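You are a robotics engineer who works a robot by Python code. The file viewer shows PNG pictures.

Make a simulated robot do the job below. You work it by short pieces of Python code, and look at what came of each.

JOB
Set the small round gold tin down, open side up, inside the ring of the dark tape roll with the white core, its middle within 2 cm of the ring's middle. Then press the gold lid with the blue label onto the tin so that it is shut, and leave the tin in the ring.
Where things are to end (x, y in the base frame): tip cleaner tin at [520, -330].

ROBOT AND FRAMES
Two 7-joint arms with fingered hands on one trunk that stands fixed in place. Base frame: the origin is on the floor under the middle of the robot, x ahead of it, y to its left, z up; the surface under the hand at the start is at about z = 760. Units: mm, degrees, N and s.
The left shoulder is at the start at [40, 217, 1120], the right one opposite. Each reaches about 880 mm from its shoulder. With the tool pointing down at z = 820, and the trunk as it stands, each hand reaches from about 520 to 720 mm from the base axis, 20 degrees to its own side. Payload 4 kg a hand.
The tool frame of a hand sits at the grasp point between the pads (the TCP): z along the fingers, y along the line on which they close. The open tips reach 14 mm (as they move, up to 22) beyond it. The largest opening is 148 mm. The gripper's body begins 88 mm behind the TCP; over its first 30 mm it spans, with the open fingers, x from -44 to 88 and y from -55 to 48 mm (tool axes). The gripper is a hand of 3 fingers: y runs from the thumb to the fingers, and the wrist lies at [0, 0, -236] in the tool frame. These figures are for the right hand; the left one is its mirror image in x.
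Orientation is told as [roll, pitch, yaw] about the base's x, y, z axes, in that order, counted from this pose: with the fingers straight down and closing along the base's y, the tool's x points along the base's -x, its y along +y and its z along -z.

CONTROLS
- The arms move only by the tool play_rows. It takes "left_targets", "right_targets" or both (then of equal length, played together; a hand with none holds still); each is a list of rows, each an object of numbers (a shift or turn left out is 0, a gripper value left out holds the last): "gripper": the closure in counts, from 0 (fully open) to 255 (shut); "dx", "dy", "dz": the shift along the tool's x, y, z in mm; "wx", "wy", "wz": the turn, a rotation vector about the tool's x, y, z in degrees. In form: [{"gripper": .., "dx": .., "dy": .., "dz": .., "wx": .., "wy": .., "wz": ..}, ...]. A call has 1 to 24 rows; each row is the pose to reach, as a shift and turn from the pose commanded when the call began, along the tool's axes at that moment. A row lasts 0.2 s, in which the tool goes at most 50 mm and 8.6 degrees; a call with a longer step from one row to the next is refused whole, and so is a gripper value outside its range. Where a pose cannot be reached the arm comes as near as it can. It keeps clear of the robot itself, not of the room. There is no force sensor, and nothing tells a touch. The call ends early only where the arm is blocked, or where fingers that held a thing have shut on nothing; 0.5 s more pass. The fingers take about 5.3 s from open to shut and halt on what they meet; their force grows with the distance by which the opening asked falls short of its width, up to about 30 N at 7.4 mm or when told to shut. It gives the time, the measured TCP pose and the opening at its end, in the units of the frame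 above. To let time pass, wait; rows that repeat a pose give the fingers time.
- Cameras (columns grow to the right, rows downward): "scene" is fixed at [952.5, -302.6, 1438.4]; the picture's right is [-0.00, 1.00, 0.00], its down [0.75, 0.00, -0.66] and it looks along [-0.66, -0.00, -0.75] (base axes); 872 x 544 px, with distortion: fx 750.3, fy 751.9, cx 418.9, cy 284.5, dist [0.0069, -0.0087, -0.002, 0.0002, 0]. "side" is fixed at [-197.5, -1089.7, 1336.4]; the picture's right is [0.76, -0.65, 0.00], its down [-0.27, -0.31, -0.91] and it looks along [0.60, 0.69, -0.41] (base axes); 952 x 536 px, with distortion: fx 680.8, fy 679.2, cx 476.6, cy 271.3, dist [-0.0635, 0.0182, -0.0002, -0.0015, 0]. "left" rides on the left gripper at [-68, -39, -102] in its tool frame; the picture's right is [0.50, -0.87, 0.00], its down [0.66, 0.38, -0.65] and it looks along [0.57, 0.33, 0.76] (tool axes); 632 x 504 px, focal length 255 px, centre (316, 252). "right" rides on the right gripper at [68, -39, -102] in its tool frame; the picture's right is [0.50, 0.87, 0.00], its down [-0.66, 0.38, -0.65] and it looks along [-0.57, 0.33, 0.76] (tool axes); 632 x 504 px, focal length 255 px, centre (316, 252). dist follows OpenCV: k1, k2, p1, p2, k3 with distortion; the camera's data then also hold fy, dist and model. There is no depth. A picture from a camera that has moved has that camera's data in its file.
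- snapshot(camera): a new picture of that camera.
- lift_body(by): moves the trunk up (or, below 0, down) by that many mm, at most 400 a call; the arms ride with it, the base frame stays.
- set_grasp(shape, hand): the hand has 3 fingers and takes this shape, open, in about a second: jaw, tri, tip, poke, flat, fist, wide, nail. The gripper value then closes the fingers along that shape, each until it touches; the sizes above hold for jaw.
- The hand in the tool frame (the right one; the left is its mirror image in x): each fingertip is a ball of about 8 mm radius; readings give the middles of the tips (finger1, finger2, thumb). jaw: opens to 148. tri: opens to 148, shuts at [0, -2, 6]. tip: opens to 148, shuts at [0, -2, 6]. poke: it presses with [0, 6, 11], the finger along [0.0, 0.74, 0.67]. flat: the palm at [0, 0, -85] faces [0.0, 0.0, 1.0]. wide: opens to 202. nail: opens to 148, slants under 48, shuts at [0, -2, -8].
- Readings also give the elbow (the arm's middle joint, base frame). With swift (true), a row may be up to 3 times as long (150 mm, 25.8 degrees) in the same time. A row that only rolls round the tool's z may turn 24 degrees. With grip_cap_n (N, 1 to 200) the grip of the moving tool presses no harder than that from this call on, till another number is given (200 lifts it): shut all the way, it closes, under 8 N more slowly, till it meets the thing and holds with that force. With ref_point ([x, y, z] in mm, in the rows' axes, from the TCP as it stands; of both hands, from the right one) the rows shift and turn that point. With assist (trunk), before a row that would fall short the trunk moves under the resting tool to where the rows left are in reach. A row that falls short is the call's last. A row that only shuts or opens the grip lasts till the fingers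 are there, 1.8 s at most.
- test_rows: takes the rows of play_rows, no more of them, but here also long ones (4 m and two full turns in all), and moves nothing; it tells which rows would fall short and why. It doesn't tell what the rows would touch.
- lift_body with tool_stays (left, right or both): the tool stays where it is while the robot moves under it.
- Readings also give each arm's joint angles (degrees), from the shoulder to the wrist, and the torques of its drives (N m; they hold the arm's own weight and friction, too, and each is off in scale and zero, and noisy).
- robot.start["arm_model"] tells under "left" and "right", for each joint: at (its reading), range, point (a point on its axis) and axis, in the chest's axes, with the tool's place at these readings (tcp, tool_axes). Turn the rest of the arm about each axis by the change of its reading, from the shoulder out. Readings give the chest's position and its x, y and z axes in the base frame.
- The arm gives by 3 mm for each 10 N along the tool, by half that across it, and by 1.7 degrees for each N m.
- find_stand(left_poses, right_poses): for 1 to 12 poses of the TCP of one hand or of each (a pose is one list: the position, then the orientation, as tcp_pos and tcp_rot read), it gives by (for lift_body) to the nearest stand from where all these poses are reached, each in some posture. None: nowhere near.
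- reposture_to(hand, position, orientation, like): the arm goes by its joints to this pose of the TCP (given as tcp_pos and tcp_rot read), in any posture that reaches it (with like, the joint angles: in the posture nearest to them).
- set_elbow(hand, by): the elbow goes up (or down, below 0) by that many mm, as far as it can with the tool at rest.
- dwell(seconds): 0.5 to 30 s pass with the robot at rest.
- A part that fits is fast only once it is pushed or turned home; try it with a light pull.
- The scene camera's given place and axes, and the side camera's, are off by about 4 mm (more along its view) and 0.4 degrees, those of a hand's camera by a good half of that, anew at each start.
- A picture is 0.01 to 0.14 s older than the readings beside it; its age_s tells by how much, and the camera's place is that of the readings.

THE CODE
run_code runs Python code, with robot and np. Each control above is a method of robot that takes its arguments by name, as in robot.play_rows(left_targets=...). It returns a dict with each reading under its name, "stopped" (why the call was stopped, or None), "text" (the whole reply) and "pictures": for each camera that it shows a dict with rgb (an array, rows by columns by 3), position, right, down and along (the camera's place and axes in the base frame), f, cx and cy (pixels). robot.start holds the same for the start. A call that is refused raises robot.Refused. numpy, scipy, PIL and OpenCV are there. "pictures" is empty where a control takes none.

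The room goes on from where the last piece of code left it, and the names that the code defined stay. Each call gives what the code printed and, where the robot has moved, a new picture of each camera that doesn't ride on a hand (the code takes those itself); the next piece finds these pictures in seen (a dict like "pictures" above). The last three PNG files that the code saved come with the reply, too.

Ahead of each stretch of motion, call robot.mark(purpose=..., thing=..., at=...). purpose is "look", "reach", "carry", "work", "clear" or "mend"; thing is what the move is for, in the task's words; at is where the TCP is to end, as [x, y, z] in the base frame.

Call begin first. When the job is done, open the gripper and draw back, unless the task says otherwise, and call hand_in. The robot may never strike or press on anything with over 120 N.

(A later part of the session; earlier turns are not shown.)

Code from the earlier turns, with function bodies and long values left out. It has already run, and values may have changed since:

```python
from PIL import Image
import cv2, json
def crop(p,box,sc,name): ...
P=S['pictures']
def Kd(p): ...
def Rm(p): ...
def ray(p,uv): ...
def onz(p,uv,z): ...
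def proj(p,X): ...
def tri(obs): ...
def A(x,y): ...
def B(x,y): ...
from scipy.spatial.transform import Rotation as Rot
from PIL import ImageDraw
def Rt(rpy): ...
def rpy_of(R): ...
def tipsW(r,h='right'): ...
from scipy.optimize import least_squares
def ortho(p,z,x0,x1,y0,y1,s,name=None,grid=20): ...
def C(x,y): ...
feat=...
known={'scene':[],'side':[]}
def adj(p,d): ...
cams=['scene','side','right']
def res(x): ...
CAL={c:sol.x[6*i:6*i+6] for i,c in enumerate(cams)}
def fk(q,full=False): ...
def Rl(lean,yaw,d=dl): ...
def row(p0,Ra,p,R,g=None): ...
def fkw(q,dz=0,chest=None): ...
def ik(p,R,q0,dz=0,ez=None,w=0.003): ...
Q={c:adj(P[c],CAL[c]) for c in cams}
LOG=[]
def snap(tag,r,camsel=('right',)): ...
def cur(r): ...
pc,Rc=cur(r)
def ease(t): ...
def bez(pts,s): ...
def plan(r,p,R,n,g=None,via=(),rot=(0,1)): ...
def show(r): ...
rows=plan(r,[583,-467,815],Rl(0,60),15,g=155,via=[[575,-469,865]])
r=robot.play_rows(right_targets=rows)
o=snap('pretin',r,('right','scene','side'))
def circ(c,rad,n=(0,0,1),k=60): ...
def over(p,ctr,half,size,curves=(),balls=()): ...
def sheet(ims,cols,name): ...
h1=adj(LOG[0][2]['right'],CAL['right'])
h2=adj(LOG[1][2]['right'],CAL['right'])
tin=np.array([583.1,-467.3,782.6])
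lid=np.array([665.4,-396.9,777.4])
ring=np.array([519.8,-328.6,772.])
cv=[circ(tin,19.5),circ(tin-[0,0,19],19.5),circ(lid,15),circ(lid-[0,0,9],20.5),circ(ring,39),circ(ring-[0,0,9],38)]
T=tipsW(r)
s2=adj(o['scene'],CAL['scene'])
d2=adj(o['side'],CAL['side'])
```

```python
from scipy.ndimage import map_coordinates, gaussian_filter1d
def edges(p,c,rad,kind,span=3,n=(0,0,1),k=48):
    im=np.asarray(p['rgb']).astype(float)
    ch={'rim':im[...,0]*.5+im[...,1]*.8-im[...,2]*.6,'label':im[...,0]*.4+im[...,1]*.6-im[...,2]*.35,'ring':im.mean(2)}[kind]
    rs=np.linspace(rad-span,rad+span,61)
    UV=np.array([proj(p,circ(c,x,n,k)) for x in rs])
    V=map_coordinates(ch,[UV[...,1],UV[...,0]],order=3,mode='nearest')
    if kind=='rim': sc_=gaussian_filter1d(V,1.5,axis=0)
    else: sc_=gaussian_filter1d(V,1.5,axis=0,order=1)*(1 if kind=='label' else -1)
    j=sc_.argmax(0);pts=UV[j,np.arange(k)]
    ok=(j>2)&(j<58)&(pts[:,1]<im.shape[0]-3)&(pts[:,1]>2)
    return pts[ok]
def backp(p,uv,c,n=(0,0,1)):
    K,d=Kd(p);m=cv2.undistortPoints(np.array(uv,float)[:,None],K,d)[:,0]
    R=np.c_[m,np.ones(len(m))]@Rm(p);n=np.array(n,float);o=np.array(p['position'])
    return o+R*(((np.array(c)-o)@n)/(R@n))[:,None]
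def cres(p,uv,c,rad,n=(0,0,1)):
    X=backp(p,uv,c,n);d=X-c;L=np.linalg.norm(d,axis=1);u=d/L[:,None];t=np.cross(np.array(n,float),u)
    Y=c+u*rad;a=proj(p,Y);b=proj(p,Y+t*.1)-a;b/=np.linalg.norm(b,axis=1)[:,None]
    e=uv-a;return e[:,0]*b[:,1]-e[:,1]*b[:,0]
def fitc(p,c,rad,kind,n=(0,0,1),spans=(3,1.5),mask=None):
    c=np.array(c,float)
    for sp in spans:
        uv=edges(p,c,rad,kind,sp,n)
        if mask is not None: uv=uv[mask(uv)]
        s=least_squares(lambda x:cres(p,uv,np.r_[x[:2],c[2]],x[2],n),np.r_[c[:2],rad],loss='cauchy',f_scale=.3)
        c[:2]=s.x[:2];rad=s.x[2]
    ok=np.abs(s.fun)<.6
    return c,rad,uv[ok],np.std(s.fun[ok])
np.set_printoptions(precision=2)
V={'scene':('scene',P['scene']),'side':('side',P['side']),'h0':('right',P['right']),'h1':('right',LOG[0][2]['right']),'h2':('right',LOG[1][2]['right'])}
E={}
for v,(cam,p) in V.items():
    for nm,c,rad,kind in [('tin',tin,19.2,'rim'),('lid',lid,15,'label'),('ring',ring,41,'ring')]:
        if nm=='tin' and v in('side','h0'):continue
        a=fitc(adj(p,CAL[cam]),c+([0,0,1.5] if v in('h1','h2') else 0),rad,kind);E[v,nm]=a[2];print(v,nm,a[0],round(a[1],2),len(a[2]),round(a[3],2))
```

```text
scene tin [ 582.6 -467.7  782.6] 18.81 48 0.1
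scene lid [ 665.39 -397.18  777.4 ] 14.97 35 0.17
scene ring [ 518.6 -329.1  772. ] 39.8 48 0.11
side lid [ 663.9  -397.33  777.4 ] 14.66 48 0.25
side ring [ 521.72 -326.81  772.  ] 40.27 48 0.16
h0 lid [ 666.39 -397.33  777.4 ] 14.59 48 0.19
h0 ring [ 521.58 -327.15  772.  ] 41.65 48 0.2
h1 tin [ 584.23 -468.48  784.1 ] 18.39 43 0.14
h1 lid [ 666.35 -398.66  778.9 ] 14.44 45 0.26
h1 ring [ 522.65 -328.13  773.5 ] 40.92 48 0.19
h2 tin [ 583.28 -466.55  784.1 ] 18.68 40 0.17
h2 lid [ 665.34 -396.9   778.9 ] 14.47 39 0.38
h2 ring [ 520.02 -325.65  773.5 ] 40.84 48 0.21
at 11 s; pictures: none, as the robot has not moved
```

```python
def H(x,y): return np.array([(x+.5)/2-.5,(y+.5)/2-.5])
F={n:{('h0' if c=='right' else c):np.array(uv) for c,uv in f.items()} for n,f in feat.items() if n not in('lid','ring')}
F['hole'].update(h1=H(745,466));F['hole2'].update(h1=H(707,468));F['batt'].update(h1=H(615,463),h2=H(822,484))
F['conn'].update(h1=H(528,451),h2=H(730,422));F['flex'].update(h1=H(529,343),h2=H(855,271));F['mag'].update(h1=H(546,587))
F['st1'].update(h1=(172+(993-600+.5)/7.5-.5,253+(713-600+.5)/7.5-.5),h2=(167+(665-600+.5)/6-.5,225+(95+.5)/6-.5));F['st1'].pop('h2')
F['st2'].update(h1=(172+(1128-600+.5)/7.5-.5,253+(925-600+.5)/7.5-.5),h2=(167+(1126-600+.5)/6-.5,225+(405+.5)/6-.5))
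F['st1']['h2']=(167+(1154-600+.5)/6-.5,225+(133+.5)/6-.5)
F['st3']=dict(h1=(172+(632-600+.5)/7.5-.5,253+(782-600+.5)/7.5-.5),h0=C(375,716),side=(555+780/14-.5,290+340/14-.5))
F.pop('st3')
tinF=F.pop('tin')
KN={'scene':list(known['scene']),'side':list(known['side']),'h2':[]}
for X,u,d in zip(T,proj(s2,T),[None,(0,.3),(-.8,0)]):
    if d: KN['scene'].append((X,u+d))
for X,u,d in zip(T,proj(d2,T),[(0,-.3),(.5,-.5),(0,-.8)]): KN['side'].append((X,u+d))
HT=[(X,u+d) for X,u,d in zip(T,proj(h2,T),[(0,0),(.2,.6),(0,-.3)])]
def BA(V,E,F,KN,objs,verbose=True):
    hv=[v for v in V if V[v][0]=='right'];fn=list(F);ek=list(E);on=list(objs)
    def unpack(x):
        i=18;D={c:x[6*j:6*j+6] for j,c in enumerate(cams)}
        N={v:x[i+6*j:i+6*j+6] for j,v in enumerate(hv)};i+=6*len(hv)
        X={n:x[i+3*j:i+3*j+3] for j,n in enumerate(fn+on)};i+=3*len(fn+on)
        Rr={k:x[i+j] for j,k in enumerate(ek)};i+=len(ek)
        return D,N,X,Rr,x[i:i+2]
    def views(D,N): return {v:(adj(adj(p,D[c]),N[v]) if v in N else adj(p,D[c])) for v,(c,p) in V.items()}
    def f(x):
        D,N,X,Rr,tl=unpack(x);W=views(D,N);r=[]
        for c in cams:r+=list(D[c]/((.6 if c=='right' else 1)*np.array([3,3,5,.3,.3,.3])))
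        for v in hv:r+=list(N[v]/[.6,.6,.6,.12,.12,.12])
        for n in fn:
            for v,uv in F[n].items():r+=list((proj(W[v],X[n])[0]-uv)/.6)
        for v,uv in tinF.items():
            if v!='scene':r+=list((proj(W[v],X['tin'])[0]-uv)/.6)
        for v in KN:
            for Y,uv in KN[v]:r+=list((proj(W[v],Y)[0]-uv)/1.)
        pp=adj(V['h2'][1],D['right'])
        for Y,uv in HT:r+=list((proj(pp,Y)[0]-uv)/1.)
        for (v,n) in ek:
            nn=np.r_[tl,1] if n=='lid' else np.array([0,0,1.]);nn=nn/np.linalg.norm(nn)
            r+=list(cres(W[v],E[v,n],X[n],Rr[v,n],nn)/(2.5 if n=='ring' else 1.))
        return np.array(r)
    x0=np.r_[np.concatenate([CAL[c] for c in cams]),np.zeros(6*len(hv)),np.concatenate([tri([(V[v][1],uv) for v,uv in F[n].items()])[0] for n in fn]+[objs[n][0] for n in on]),[objs[n][1] for v,n in ek],0,0]
    s=least_squares(f,x0,x_scale='jac');sd_=np.sqrt(np.diag(np.linalg.inv(s.jac.T@s.jac)))
    D,N,X,Rr,tl=unpack(s.x);_,_,Xs,_,tls=unpack(sd_)
    if verbose:
        print('cost',s.cost);print(D);print(N)
        for n in X:print(n,X[n],Xs[n])
        print({k:round(float(v),2) for k,v in Rr.items()},'tilt',np.degrees(tl),np.degrees(tls))
    return D,N,X,tl,views(D,N)
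D,N,X,tl,W=BA(V,E,F,KN,dict(tin=(tin,18.7),lid=(lid,14.7),ring=(ring,40.5)))
```

```text
cost 30.378597252607015
{'scene': array([ 0.2 , -0.04,  3.45, -0.06,  0.01, -0.04]), 'side': array([ 4.02,  0.15,  0.79,  0.12, -0.06,  0.13]), 'right': array([-2.45,  1.63,  0.72,  0.09,  0.05,  0.  ])}
{'h0': array([-0.22,  0.14,  0.09,  0.03,  0.05, -0.  ]), 'h1': array([ 0.63,  0.17, -0.02,  0.  , -0.13, -0.01]), 'h2': array([-0.  , -0.58, -0.08, -0.03,  0.03,  0.01])}
spool [ 600.04 -285.09  794.45] [0.72 0.63 1.  ]
mag [ 599.06 -355.55  772.03] [0.63 0.59 0.85]
hole [ 454.94 -391.12  765.45] [0.6  0.6  0.86]
hole2 [ 473.63 -399.14  765.52] [0.6  0.59 0.85]
batt [ 515.43 -425.34  769.45] [0.52 0.51 0.75]
st1 [ 629.64 -419.23  768.48] [0.54 0.54 0.78]
st2 [ 642.05 -366.41  767.94] [0.57 0.58 0.81]
conn [ 552.9  -451.81  769.42] [0.5  0.49 0.76]
flex [ 522.51 -498.78  764.91] [0.52 0.46 0.75]
tin [ 583.16 -467.18  783.4 ] [0.41 0.38 0.57]
lid [ 665.21 -396.81  777.56] [0.48 0.44 0.65]
ring [ 520.11 -328.75  774.08] [0.55 0.56 0.73]
{('scene', 'tin'): 18.78, ('scene', 'lid'): 14.95, ('scene', 'ring'): 39.66, ('side', 'lid'): 14.73, ('side', 'ring'): 40.21, ('h0', 'lid'): 14.42, ('h0', 'ring'): 41.34, ('h1', 'tin'): 18.41, ('h1', 'lid'): 14.43, ('h1', 'ring'): 40.64, ('h2', 'tin'): 18.62, ('h2', 'lid'): 14.55, ('h2', 'ring'): 40.36} tilt [-2.55  2.36] [1.03 1.  ]
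at 11 s; pictures: none, as the robot has not moved
```

```python
CAL=dict(D);tin,lid,ring=X['tin'].copy(),X['lid'].copy(),X['ring'].copy()
rows=plan(r,[583.2,-467.2,783.5],None,5,g=lambda i:160 if i<4 else 168)
last=dict(rows[-1]);last['gripper']=255;rows.append(last)
r=robot.play_rows(right_targets=rows,grip_cap_n=10);show(r)
o=snap('tingrip',r,('right','scene','side'))
def cal(o): return {c:adj(p,CAL[c]) for c,p in o.items()}
w=cal(o);T=tipsW(r);print(T,T.mean(0))
cv=[circ(tin,18.7)]
sheet([over(w['right'],T.mean(0),110,660,cv,T),over(w['scene'],T.mean(0),55,660,cv,T),over(w['side'],T.mean(0),40,660,cv,T)],3,'a.png')
print(fitc(w['right'],tin,18.7,'rim')[:2])
```

```text
t 13.3 stopped None
  right_tcp_pos [583.6, -468.0, 782.7]
  right_tcp_rot [0.2, -0.1, 59.7]
  right_finger_gap 34.3
  right_fingertips [[22.0, 12.3, 5.6], [-21.9, 11.6, 5.0], [0.5, -22.3, 4.9]]
  right_joint angles [93.3, 49.7, -96.6, 57.9, -119.4, 105.9, 4.8]
  right_joint torques [25.69, -0.12, 3.7, 0.7, 0.16, -0.19, 0.0]
  right_elbow [300.3, -478.3, 1030.7]
  chest position [5.9, -3.4, 1019.9]
["right joints allow a turn about the tool's z of: [180.0, -180.0]"]
[[ 561.87 -480.77  777.1 ]
 [ 584.62 -443.22  777.78]
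 [ 602.59 -479.67  777.72]] [ 583.03 -467.89  777.53]
(array([ 582.44, -468.49,  783.4 ]), np.float64(18.892838742027585))
at 13 s; pictures: scene, side, a.png
```

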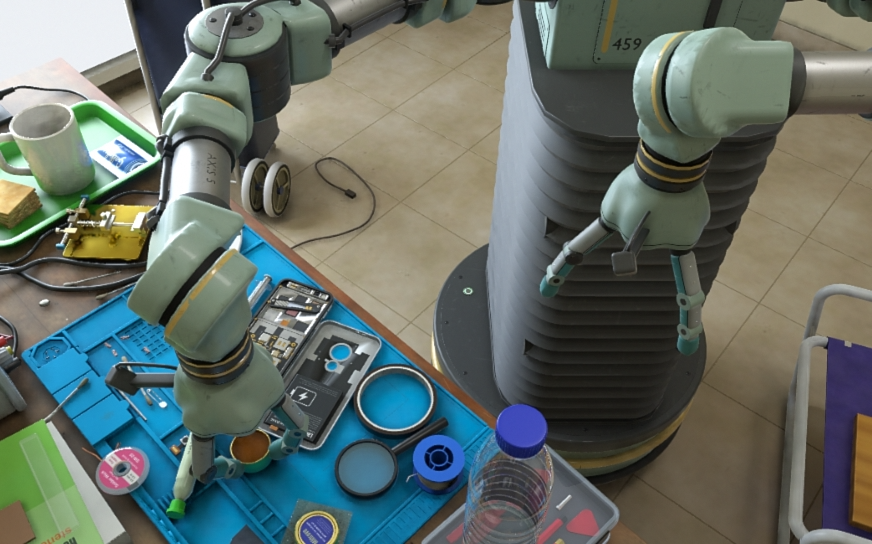

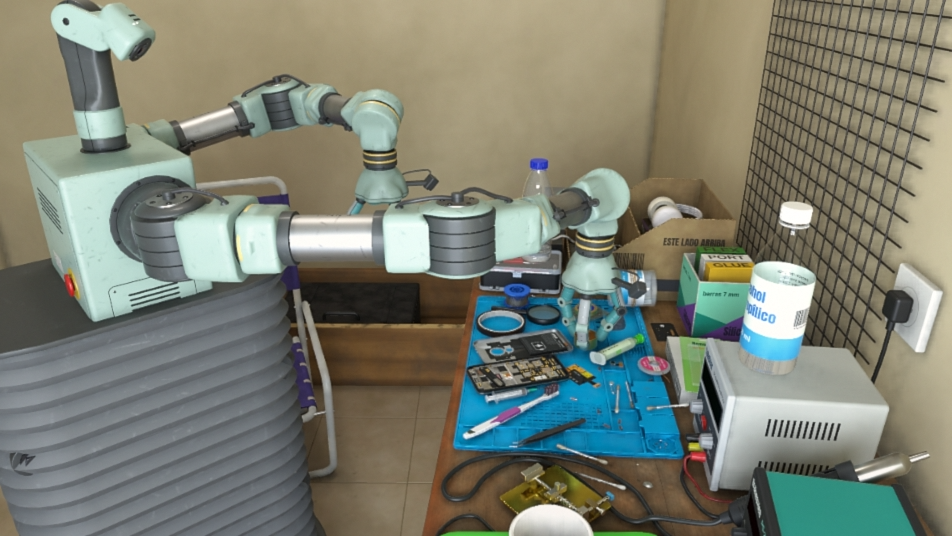

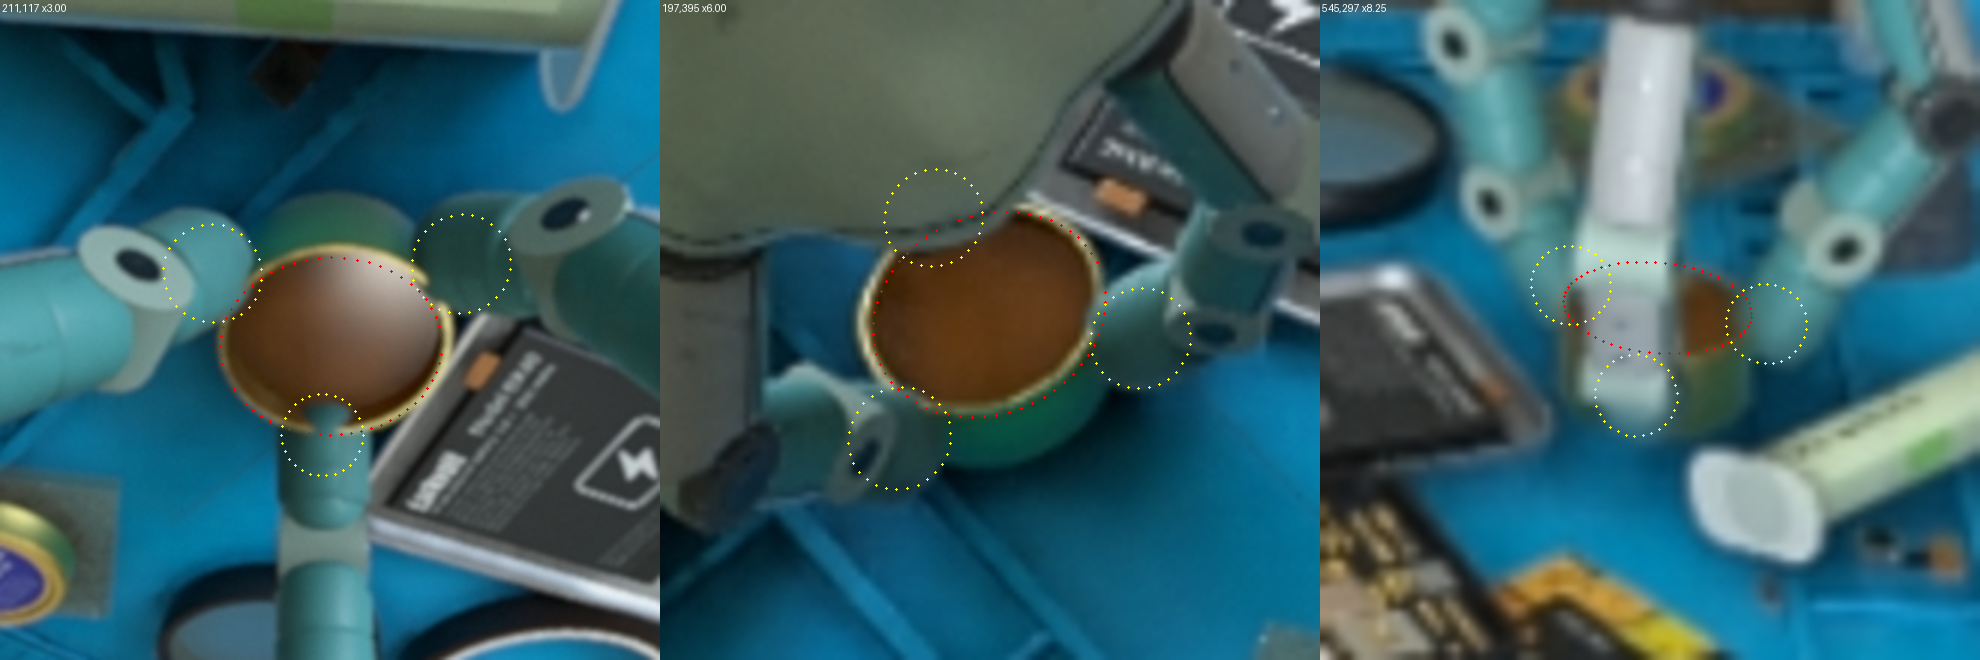

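```python
pl=np.array([521.0,-328.8,782.0])
robot.mark(purpose='carry',thing='small round gold tin',at=[float(v) for v in pl])
pc,Rc=cur(r)
rows=plan(r,pl,None,14,via=[pc+[0,0,40],pc+[0,0,50],pl+[0,0,50],pl+[0,0,35]])
r=robot.play_rows(right_targets=rows);show(r)
o=snap('tinplace',r,('right','scene','side'))
w=cal(o);T=tipsW(r);print(T,T.mean(0))
g=np.r_[T.mean(0)[:2],783.4]
for c in ('right','scene'):print(fitc(w[c],g,18.7,'rim')[:2])
cv=[circ(g,18.7),circ(ring,40)]
sheet([over(w['right'],T.mean(0),110,660,cv,T),over(w['scene'],T.mean(0),55,660,cv,T),over(w['side'],T.mean(0),40,660,cv,T)],3,'a.png')
```

```text
t 16.8 stopped None
  right_tcp_pos [519.2, -328.1, 783.0]
  right_tcp_rot [0.2, -0.2, 59.7]
  right_finger_gap 34.1
  right_fingertips [[21.3, 12.7, 5.9], [-21.6, 13.1, 6.4], [0.5, -22.3, 4.9]]
  right_joint angles [91.8, 52.5, -92.4, 93.9, -123.4, 107.5, 37.3]
  right_joint torques [22.2, 0.41, 4.32, 1.18, 0.3, -0.05, 0.01]
  right_elbow [286.2, -489.0, 1027.2]
  chest position [5.7, -3.1, 1019.9]
["right joints allow a turn about the tool's z of: [160.0, -210.0]"]
[[ 497.48 -340.05  777.07]
 [ 518.78 -302.81  776.72]
 [ 538.2  -339.76  778.02]] [ 518.15 -327.54  777.27]
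(array([ 518.48, -327.46,  783.4 ]), np.float64(18.584805585765128))
(array([ 517.75, -328.69,  783.4 ]), np.float64(18.663268537822447))
at 17 s; pictures: scene, side, a.png
```

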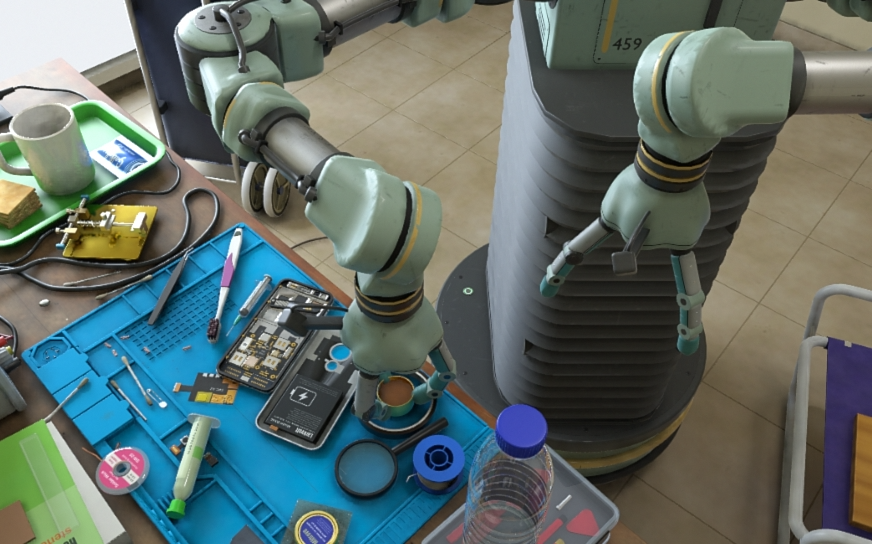

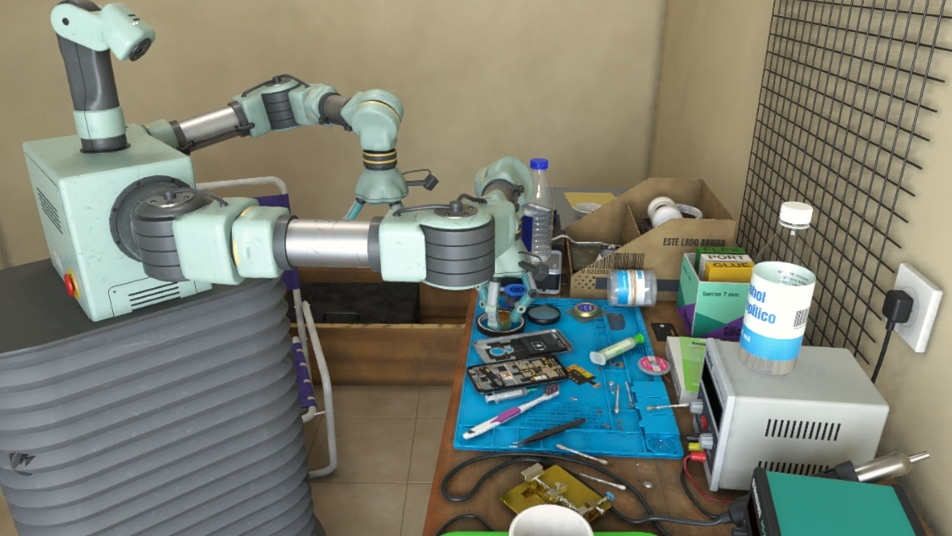

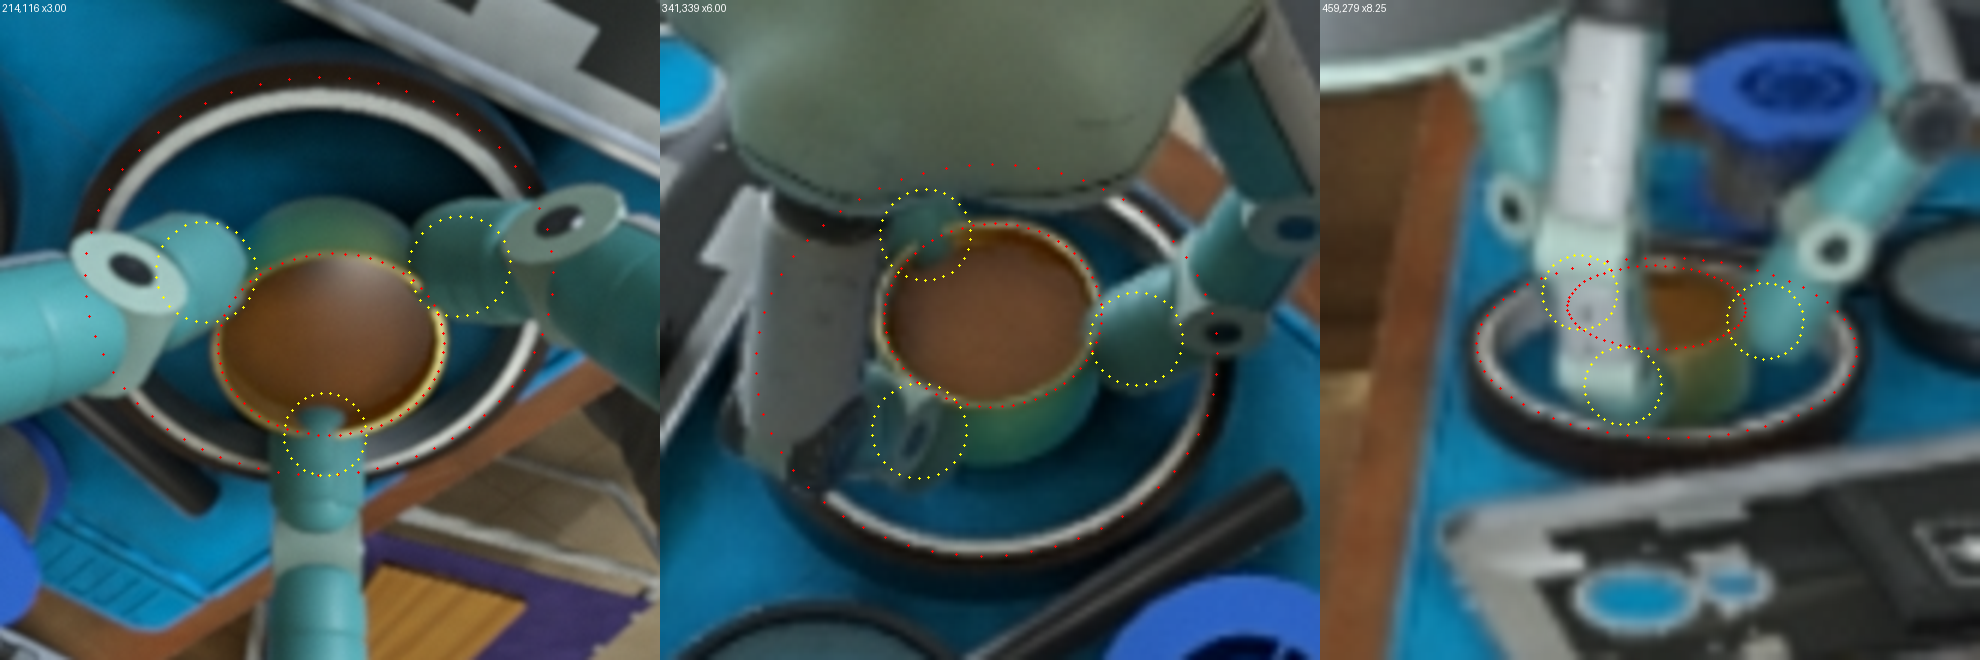

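```python
def jarcv(c,ang,L,rad):
    a=np.array([np.cos(np.radians(ang)),np.sin(np.radians(ang)),0]);c=np.array(c,float)
    return [circ(c-a*L/2,rad,a),circ(c+a*L/2,rad,a)]
jc=jarcv([753,-430,796],-42,85,33)
nl=np.r_[tl,1];nl/=np.linalg.norm(nl)
sheet([over(W['side'],[740,-420,795],45,660,jc),over(W['h0'],[740,-420,795],45,660,jc),over(W['h2'],[715,-420,795],130,660,jc)],3,'a.png')
cv=[circ(lid,14.6,nl),circ(lid-nl*.5,20,nl),circ(lid-nl*8,20.3,nl)]
sheet([over(W['side'],lid,22,660,cv),over(W['scene'],lid,30,660,cv),over(W['h2'],lid,40,660,cv)],3,'b.png')
```

```text
at 17 s; pictures: a.png, b.png
```

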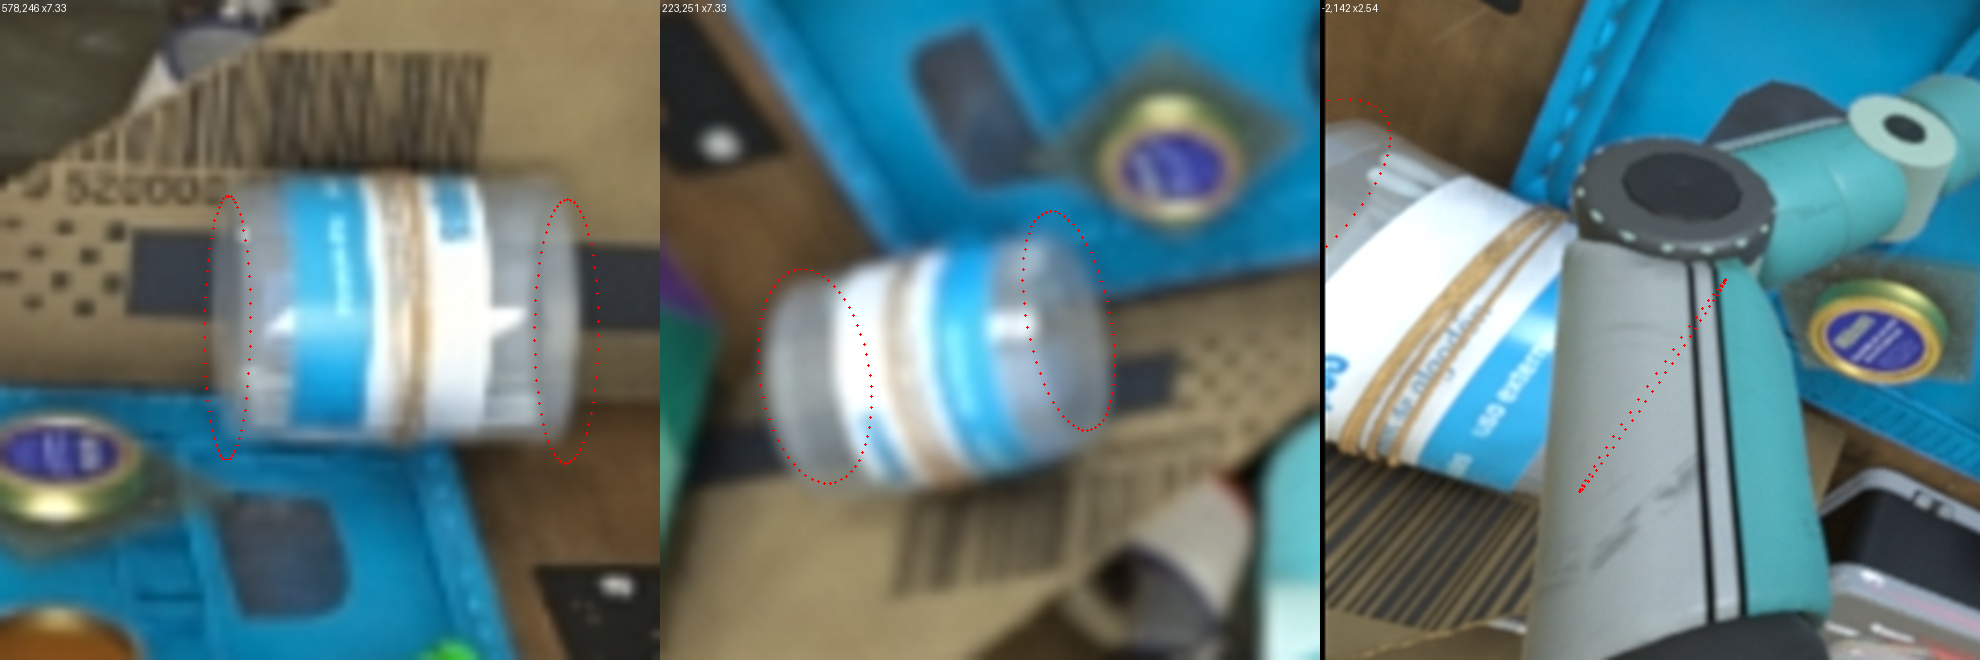

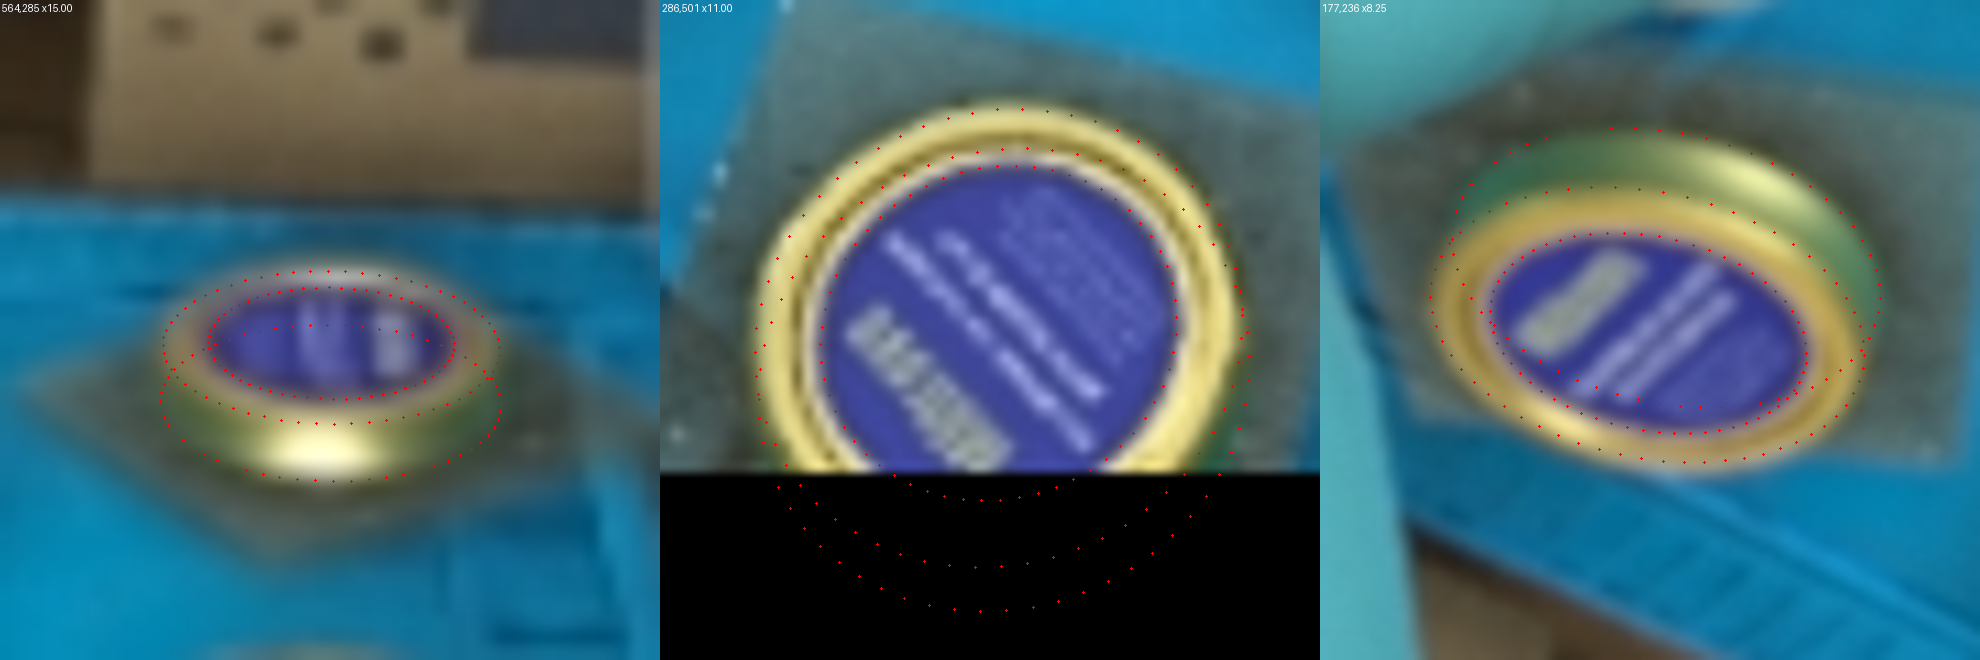

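```python
def Rn(n,yaw):
    n=np.array(n,float);n/=np.linalg.norm(n);ax=np.cross([0,0,1],n);s=np.linalg.norm(ax)
    return (Rot.from_rotvec(ax/s*np.arcsin(s)).as_matrix() if s>1e-9 else np.eye(3))@Rt([0,0,yaw])
pc,Rc=cur(r)
pre=lid+nl*30
print(robot.test_rows(right_targets=[row(pc,Rc,pc+[0,0,32],Rc),row(pc,Rc,pre,Rn(nl,10)),row(pc,Rc,lid+nl*6,Rn(nl,10))])['text'])
robot.mark(purpose='clear',thing='small round gold tin',at=[float(v) for v in pc+[0,0,32]])
rows=[dict(gripper=180)]+plan(r,pc+[0,0,32],None,4,g=180)
r=robot.play_rows(right_targets=rows);show(r)
o=snap('tinclear',r,('right','scene','side'));w=cal(o)
for c in ('right','scene'):print(fitc(w[c],g,18.7,'rim')[:2])
im0=over(w['right'],g,90,660,[circ(g,18.7)])
if r['stopped'] is None and abs(fitc(w['right'],g,18.7,'rim')[1]-18.7)<.6:
    robot.mark(purpose='reach',thing='gold lid with the blue label',at=[float(v) for v in lid+nl*6])
    pc,Rc=cur(r)
    rows=plan(r,pre,Rn(nl,10),13,g=167,via=[pc+[10,-12,22],pre+[-35,8,30]],rot=(0,.8))
    r=robot.play_rows(right_targets=rows);show(r)
    o=snap('prelid',r,('right','scene','side'));w=cal(o);T=tipsW(r)
    crop(o['right'],(0,0,632,504),2,'a.png')
    sheet([im0,over(w['right'],lid,55,660,cv,T),over(w['side'],lid,45,660,cv,T)],3,'b.png')
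```

```text
every row is in reach
right fingertips at the last pose, as now bent (base frame): [[642.0, -388.0, 776.0], [686.0, -380.0, 778.0], [670.0, -418.0, 780.0]]
t 19.0 stopped None
  right_tcp_pos [520.4, -327.1, 814.5]
  right_tcp_rot [0.2, -0.1, 59.7]
  right_finger_gap 44.3
  right_fingertips [[25.4, 15.2, 6.1], [-26.2, 14.9, 5.9], [0.0, -30.2, 6.1]]
  right_joint angles [95.8, 52.3, -92.7, 93.5, -122.7, 111.4, 35.2]
  right_joint torques [24.14, -0.64, 4.55, 0.66, 0.2, -0.07, -0.02]
  right_elbow [285.5, -486.6, 1043.9]
  chest position [5.7, -3.1, 1019.9]
["right joints allow a turn about the tool's z of: [160.0, -210.0]"]
(array([ 519.07, -328.13,  783.4 ]), np.float64(18.7494862072558))
(array([ 518.13, -328.6 ,  783.4 ]), np.float64(18.74762765914417))
t 22.7 stopped None
  right_tcp_pos [664.6, -395.3, 808.4]
  right_tcp_rot [-3.2, -2.1, 10.4]
  right_finger_gap 51.5
  right_fingertips [[29.7, 16.5, 5.9], [-29.6, 17.1, 6.0], [0.6, -33.0, 6.3]]
  right_joint angles [92.9, 30.9, -91.0, 36.0, -127.0, 109.0, 49.7]
  right_joint torques [30.78, 0.2, 2.71, 1.22, 0.06, -0.16, 0.06]
  right_elbow [366.2, -376.5, 1037.0]
  chest position [6.3, -3.0, 1019.9]
["right joints allow a turn about the tool's z of: [130.0, -220.0]"]
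at 23 s; pictures: scene, side, a.png, b.png
```

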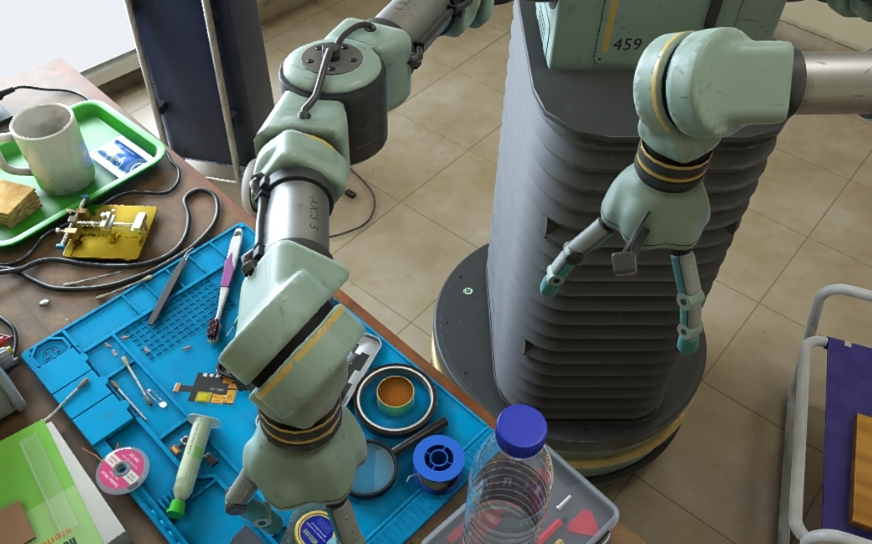

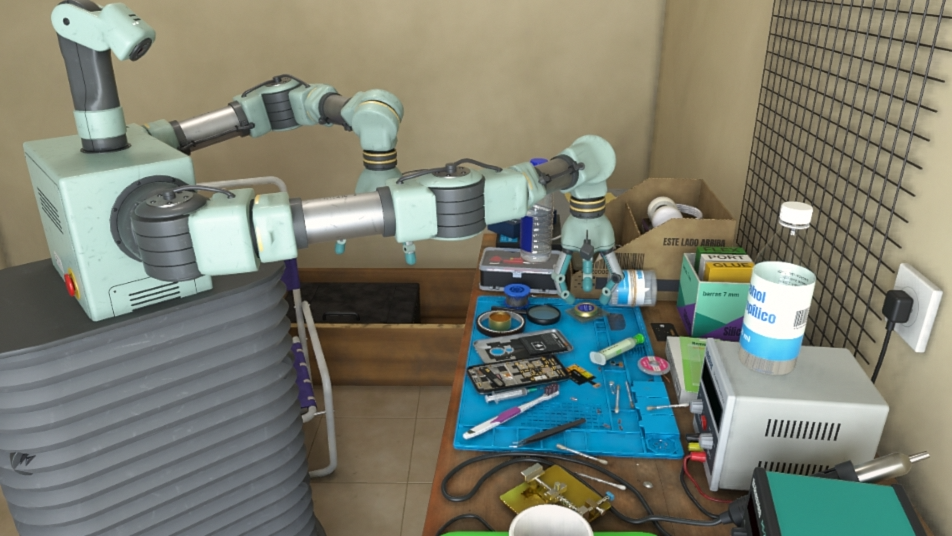

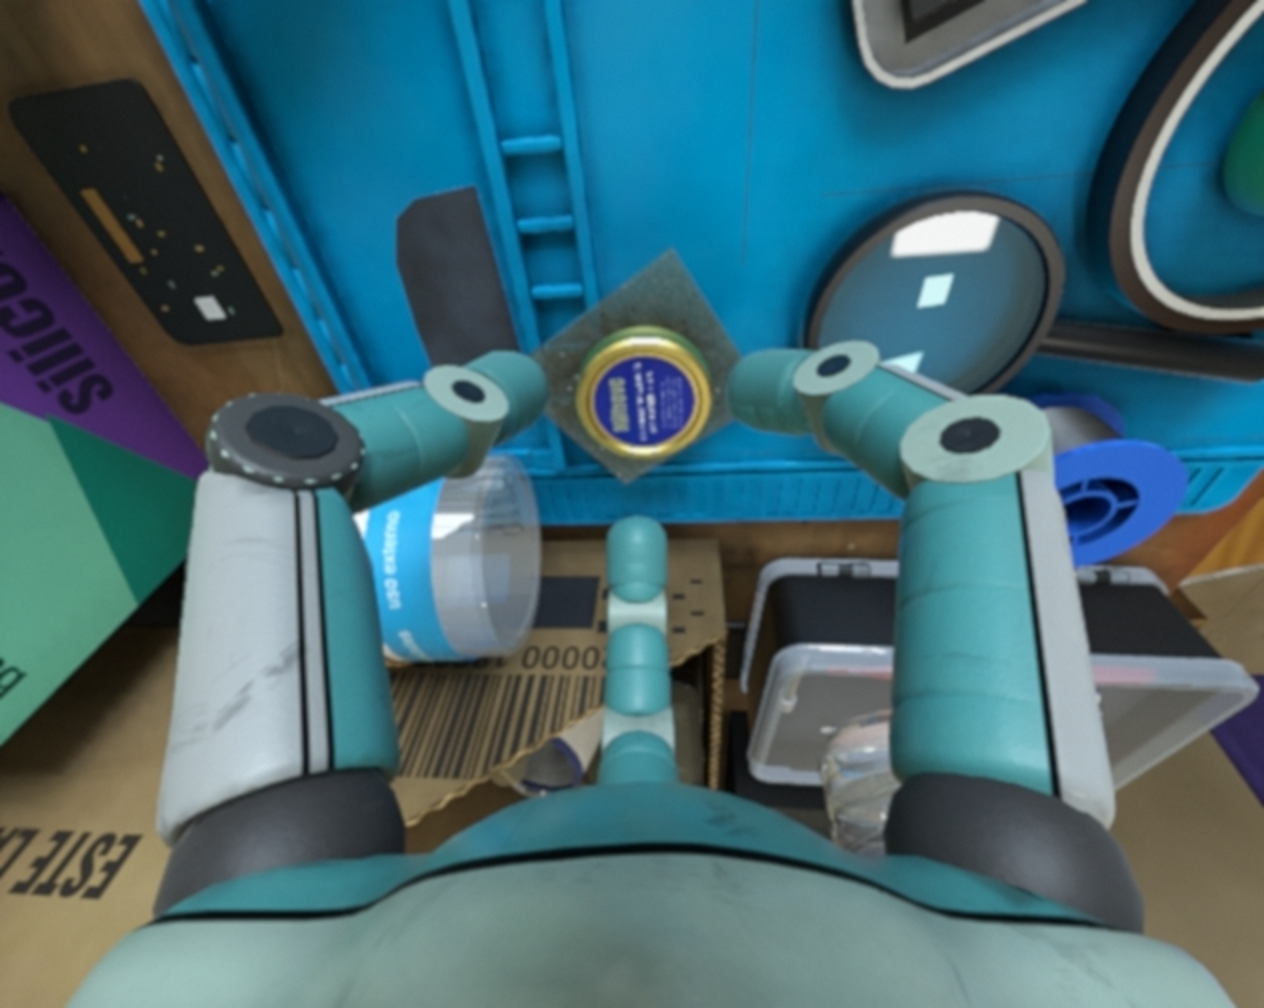

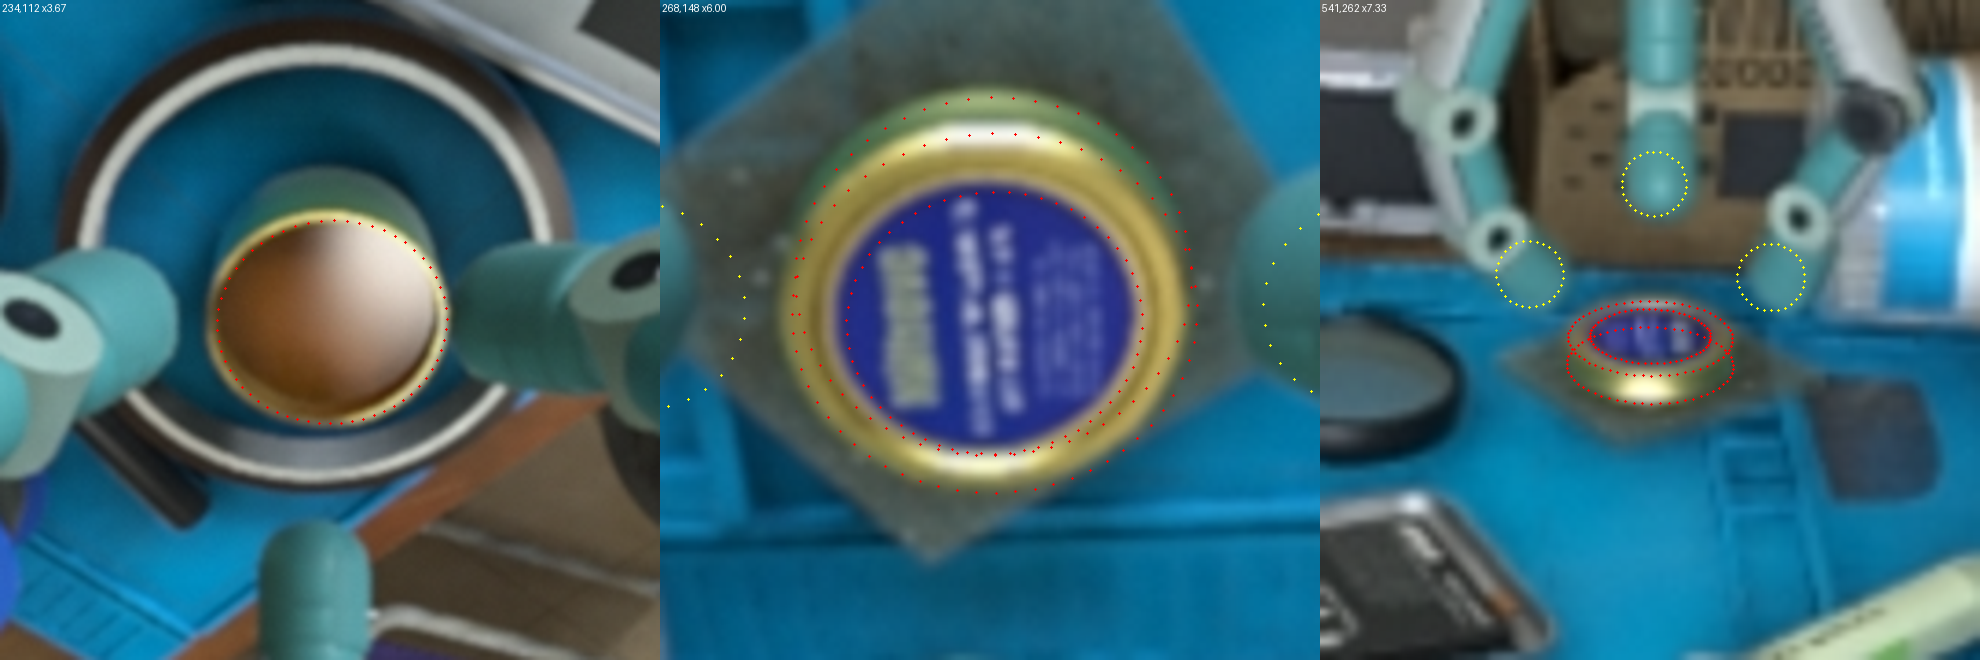

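```python
L={t:(a,b) for t,a,b in LOG}
V['h3']=('right',L['tinclear'][1]['right']);V['h4']=('right',L['prelid'][1]['right']);V['sc4']=('scene',L['prelid'][1]['scene']);V['sd4']=('side',L['prelid'][1]['side'])
tin2=np.array([518.5,-328.4,783.4])
for v,nm,c,rad,kind,n in [('h3','tin2',tin2,18.7,'rim',(0,0,1)),('sc4','tin2',tin2,18.7,'rim',(0,0,1)),('h3','ring',ring,40,'ring',(0,0,1)),('h4','lid',lid,14.7,'label',nl)]:
    a=fitc(adj(V[v][1],CAL[V[v][0]]),c,rad,kind,n,spans=(2,1));E[v,nm]=a[2];print(v,nm,a[0],a[1],len(a[2]),a[3])
print('ring now',fitc(w['scene'],ring,40,'ring')[:2],'before',fitc(W['scene'],ring,40,'ring')[:2])
F['st1']['h4']=H(673,247)
F['st4']=dict(h4=(268+(931-660+.5)/6-.5,148+568.5/6-.5),h2=(177+(1412-1320+.5)/8.25-.5,236+420.5/8.25-.5))
D,N,X,tl,W=BA(V,E,F,KN,dict(tin=(tin,18.7),lid=(lid,14.7),ring=(ring,40.5),tin2=(tin2,18.7)))
s=least_squares(lambda x:cres(W['h4'],E['h4','lid'],np.r_[x[:2],X['lid'][2]],x[2],np.r_[x[3:5],1]/np.linalg.norm(np.r_[x[3:5],1])),np.r_[lid[:2],14.7,tl]);print('h4 alone',s.x[:3],np.degrees(s.x[3:]))
print('tool normal',np.degrees(-cur(r)[1][:2,2]))
```

```text
h3 tin2 [ 519.06 -328.13  783.4 ] 18.753307134402608 44 0.23079457876703557
sc4 tin2 [ 518.11 -328.6   783.4 ] 18.734966732841738 48 0.10472757849692658
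h3 ring [ 520.97 -328.16  774.08] 40.086884907682816 41 0.15279378869550037
h4 lid [ 665.25 -398.06  777.56] 14.694720115077889 45 0.15010559447791474
ring now (array([ 519.53, -329.13,  774.08]), np.float64(39.70694681581552)) before (array([ 519.97, -328.89,  774.08]), np.float64(39.66606035230344))
cost 36.3830935587381
{'scene': array([-0.47, -0.28,  3.23, -0.04, -0.04, -0.06]), 'side': array([ 3.7 ,  0.11,  0.5 ,  0.13, -0.08,  0.11]), 'right': array([-2.35,  1.74,  0.44,  0.07,  0.05, -0.03])}
{'h0': array([-0.27,  0.16,  0.1 ,  0.04,  0.07, -0.01]), 'h1': array([ 0.55,  0.15,  0.05, -0.  , -0.12, -0.02]), 'h2': array([-0.16, -0.7 ,  0.06, -0.04,  0.04,  0.  ]), 'h3': array([ 0.36, -0.24, -0.07, -0.03, -0.03, -0.  ]), 'h4': array([ 0.39,  0.44, -0.25,  0.04, -0.05,  0.01])}
spool [ 600.18 -285.18  794.4 ] [0.68 0.61 0.98]
mag [ 599.17 -355.66  771.97] [0.59 0.57 0.83]
hole [ 454.97 -391.1   765.36] [0.57 0.59 0.85]
hole2 [ 473.66 -399.14  765.43] [0.57 0.58 0.84]
batt [ 515.46 -425.39  769.38] [0.49 0.5  0.73]
st1 [ 629.98 -418.85  768.24] [0.44 0.44 0.75]
st2 [ 642.17 -366.56  767.87] [0.52 0.56 0.77]
conn [ 552.93 -451.9   769.35] [0.46 0.47 0.75]
flex [ 522.48 -498.88  764.84] [0.49 0.44 0.75]
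st4 [ 697.08 -378.19  771.34] [1.12 1.09 1.55]
tin [ 583.21 -467.31  783.35] [0.37 0.35 0.55]
lid [ 665.29 -397.09  777.52] [0.41 0.39 0.61]
ring [ 520.3  -328.65  774.02] [0.45 0.49 0.7 ]
tin2 [ 518.49 -328.65  783.68] [0.47 0.37 0.74]
{('scene', 'tin'): 18.78, ('scene', 'lid'): 14.95, ('scene', 'ring'): 39.66, ('side', 'lid'): 14.72, ('side', 'ring'): 40.23, ('h0', 'lid'): 14.4, ('h0', 'ring'): 41.38, ('h1', 'tin'): 18.42, ('h1', 'lid'): 14.41, ('h1', 'ring'): 40.68, ('h2', 'tin'): 18.63, ('h2', 'lid'): 14.52, ('h2', 'ring'): 40.39, ('h3', 'tin2'): 18.7, ('sc4', 'tin2'): 18.73, ('h3', 'ring'): 40.08, ('h4', 'lid'): 14.79} tilt [-2.76  2.39] [0.91 0.88]
h4 alone [ 665.26 -397.18   14.74] [-3.29  2.07]
tool normal [-2.64  2.77]
at 23 s; pictures: none, as the robot has not moved
```

```python
CAL=dict(D);lid=X['lid'].copy();tin2=X['tin2'].copy();ring=X['ring'].copy()
nl=np.r_[np.radians([-2.9,2.2]),1];nl/=np.linalg.norm(nl)
gp=lid+nl*6.0+[0,-.4,0]
r=robot.play_rows(right_targets=plan(r,gp,Rn(nl,10.4),5));show(r);print(gp)
o=snap('atlid',r,('right','scene','side'));w=cal(o);T=tipsW(r);print('tips over lid top',(T-lid)@nl)
print(fitc(w['right'],lid,14.7,'label',nl,(2,1))[:2])
cv=[circ(lid,14.7,nl),circ(lid-nl*8,20.3,nl)]
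sheet([over(w['right'],lid,110,660,cv,T),over(w['scene'],lid,55,660,cv,T),over(w['side'],lid,35,660,cv,T)],3,'a.png')
```

```text
t 24.1 stopped None
  right_tcp_pos [665.1, -397.6, 785.4]
  right_tcp_rot [-2.6, -2.6, 10.3]
  right_finger_gap 51.5
  right_fingertips [[29.7, 16.5, 5.9], [-29.6, 17.1, 6.0], [0.6, -33.0, 6.3]]
  right_joint angles [90.2, 31.1, -89.5, 35.5, -126.2, 105.7, 50.8]
  right_joint torques [28.11, 0.07, 2.33, 0.79, 0.07, -0.39, -0.06]
  right_elbow [366.4, -375.7, 1021.0]
  chest position [5.6, -1.1, 1020.8]
["right joints allow a turn about the tool's z of: [130.0, -220.0]"]
[ 664.98 -397.26  783.5 ]
tips over lid top [1.91 1.95 1.51]
(array([ 665.83, -397.63,  777.52]), np.float64(14.838726537125675))
at 24 s; pictures: scene, side, a.png
```

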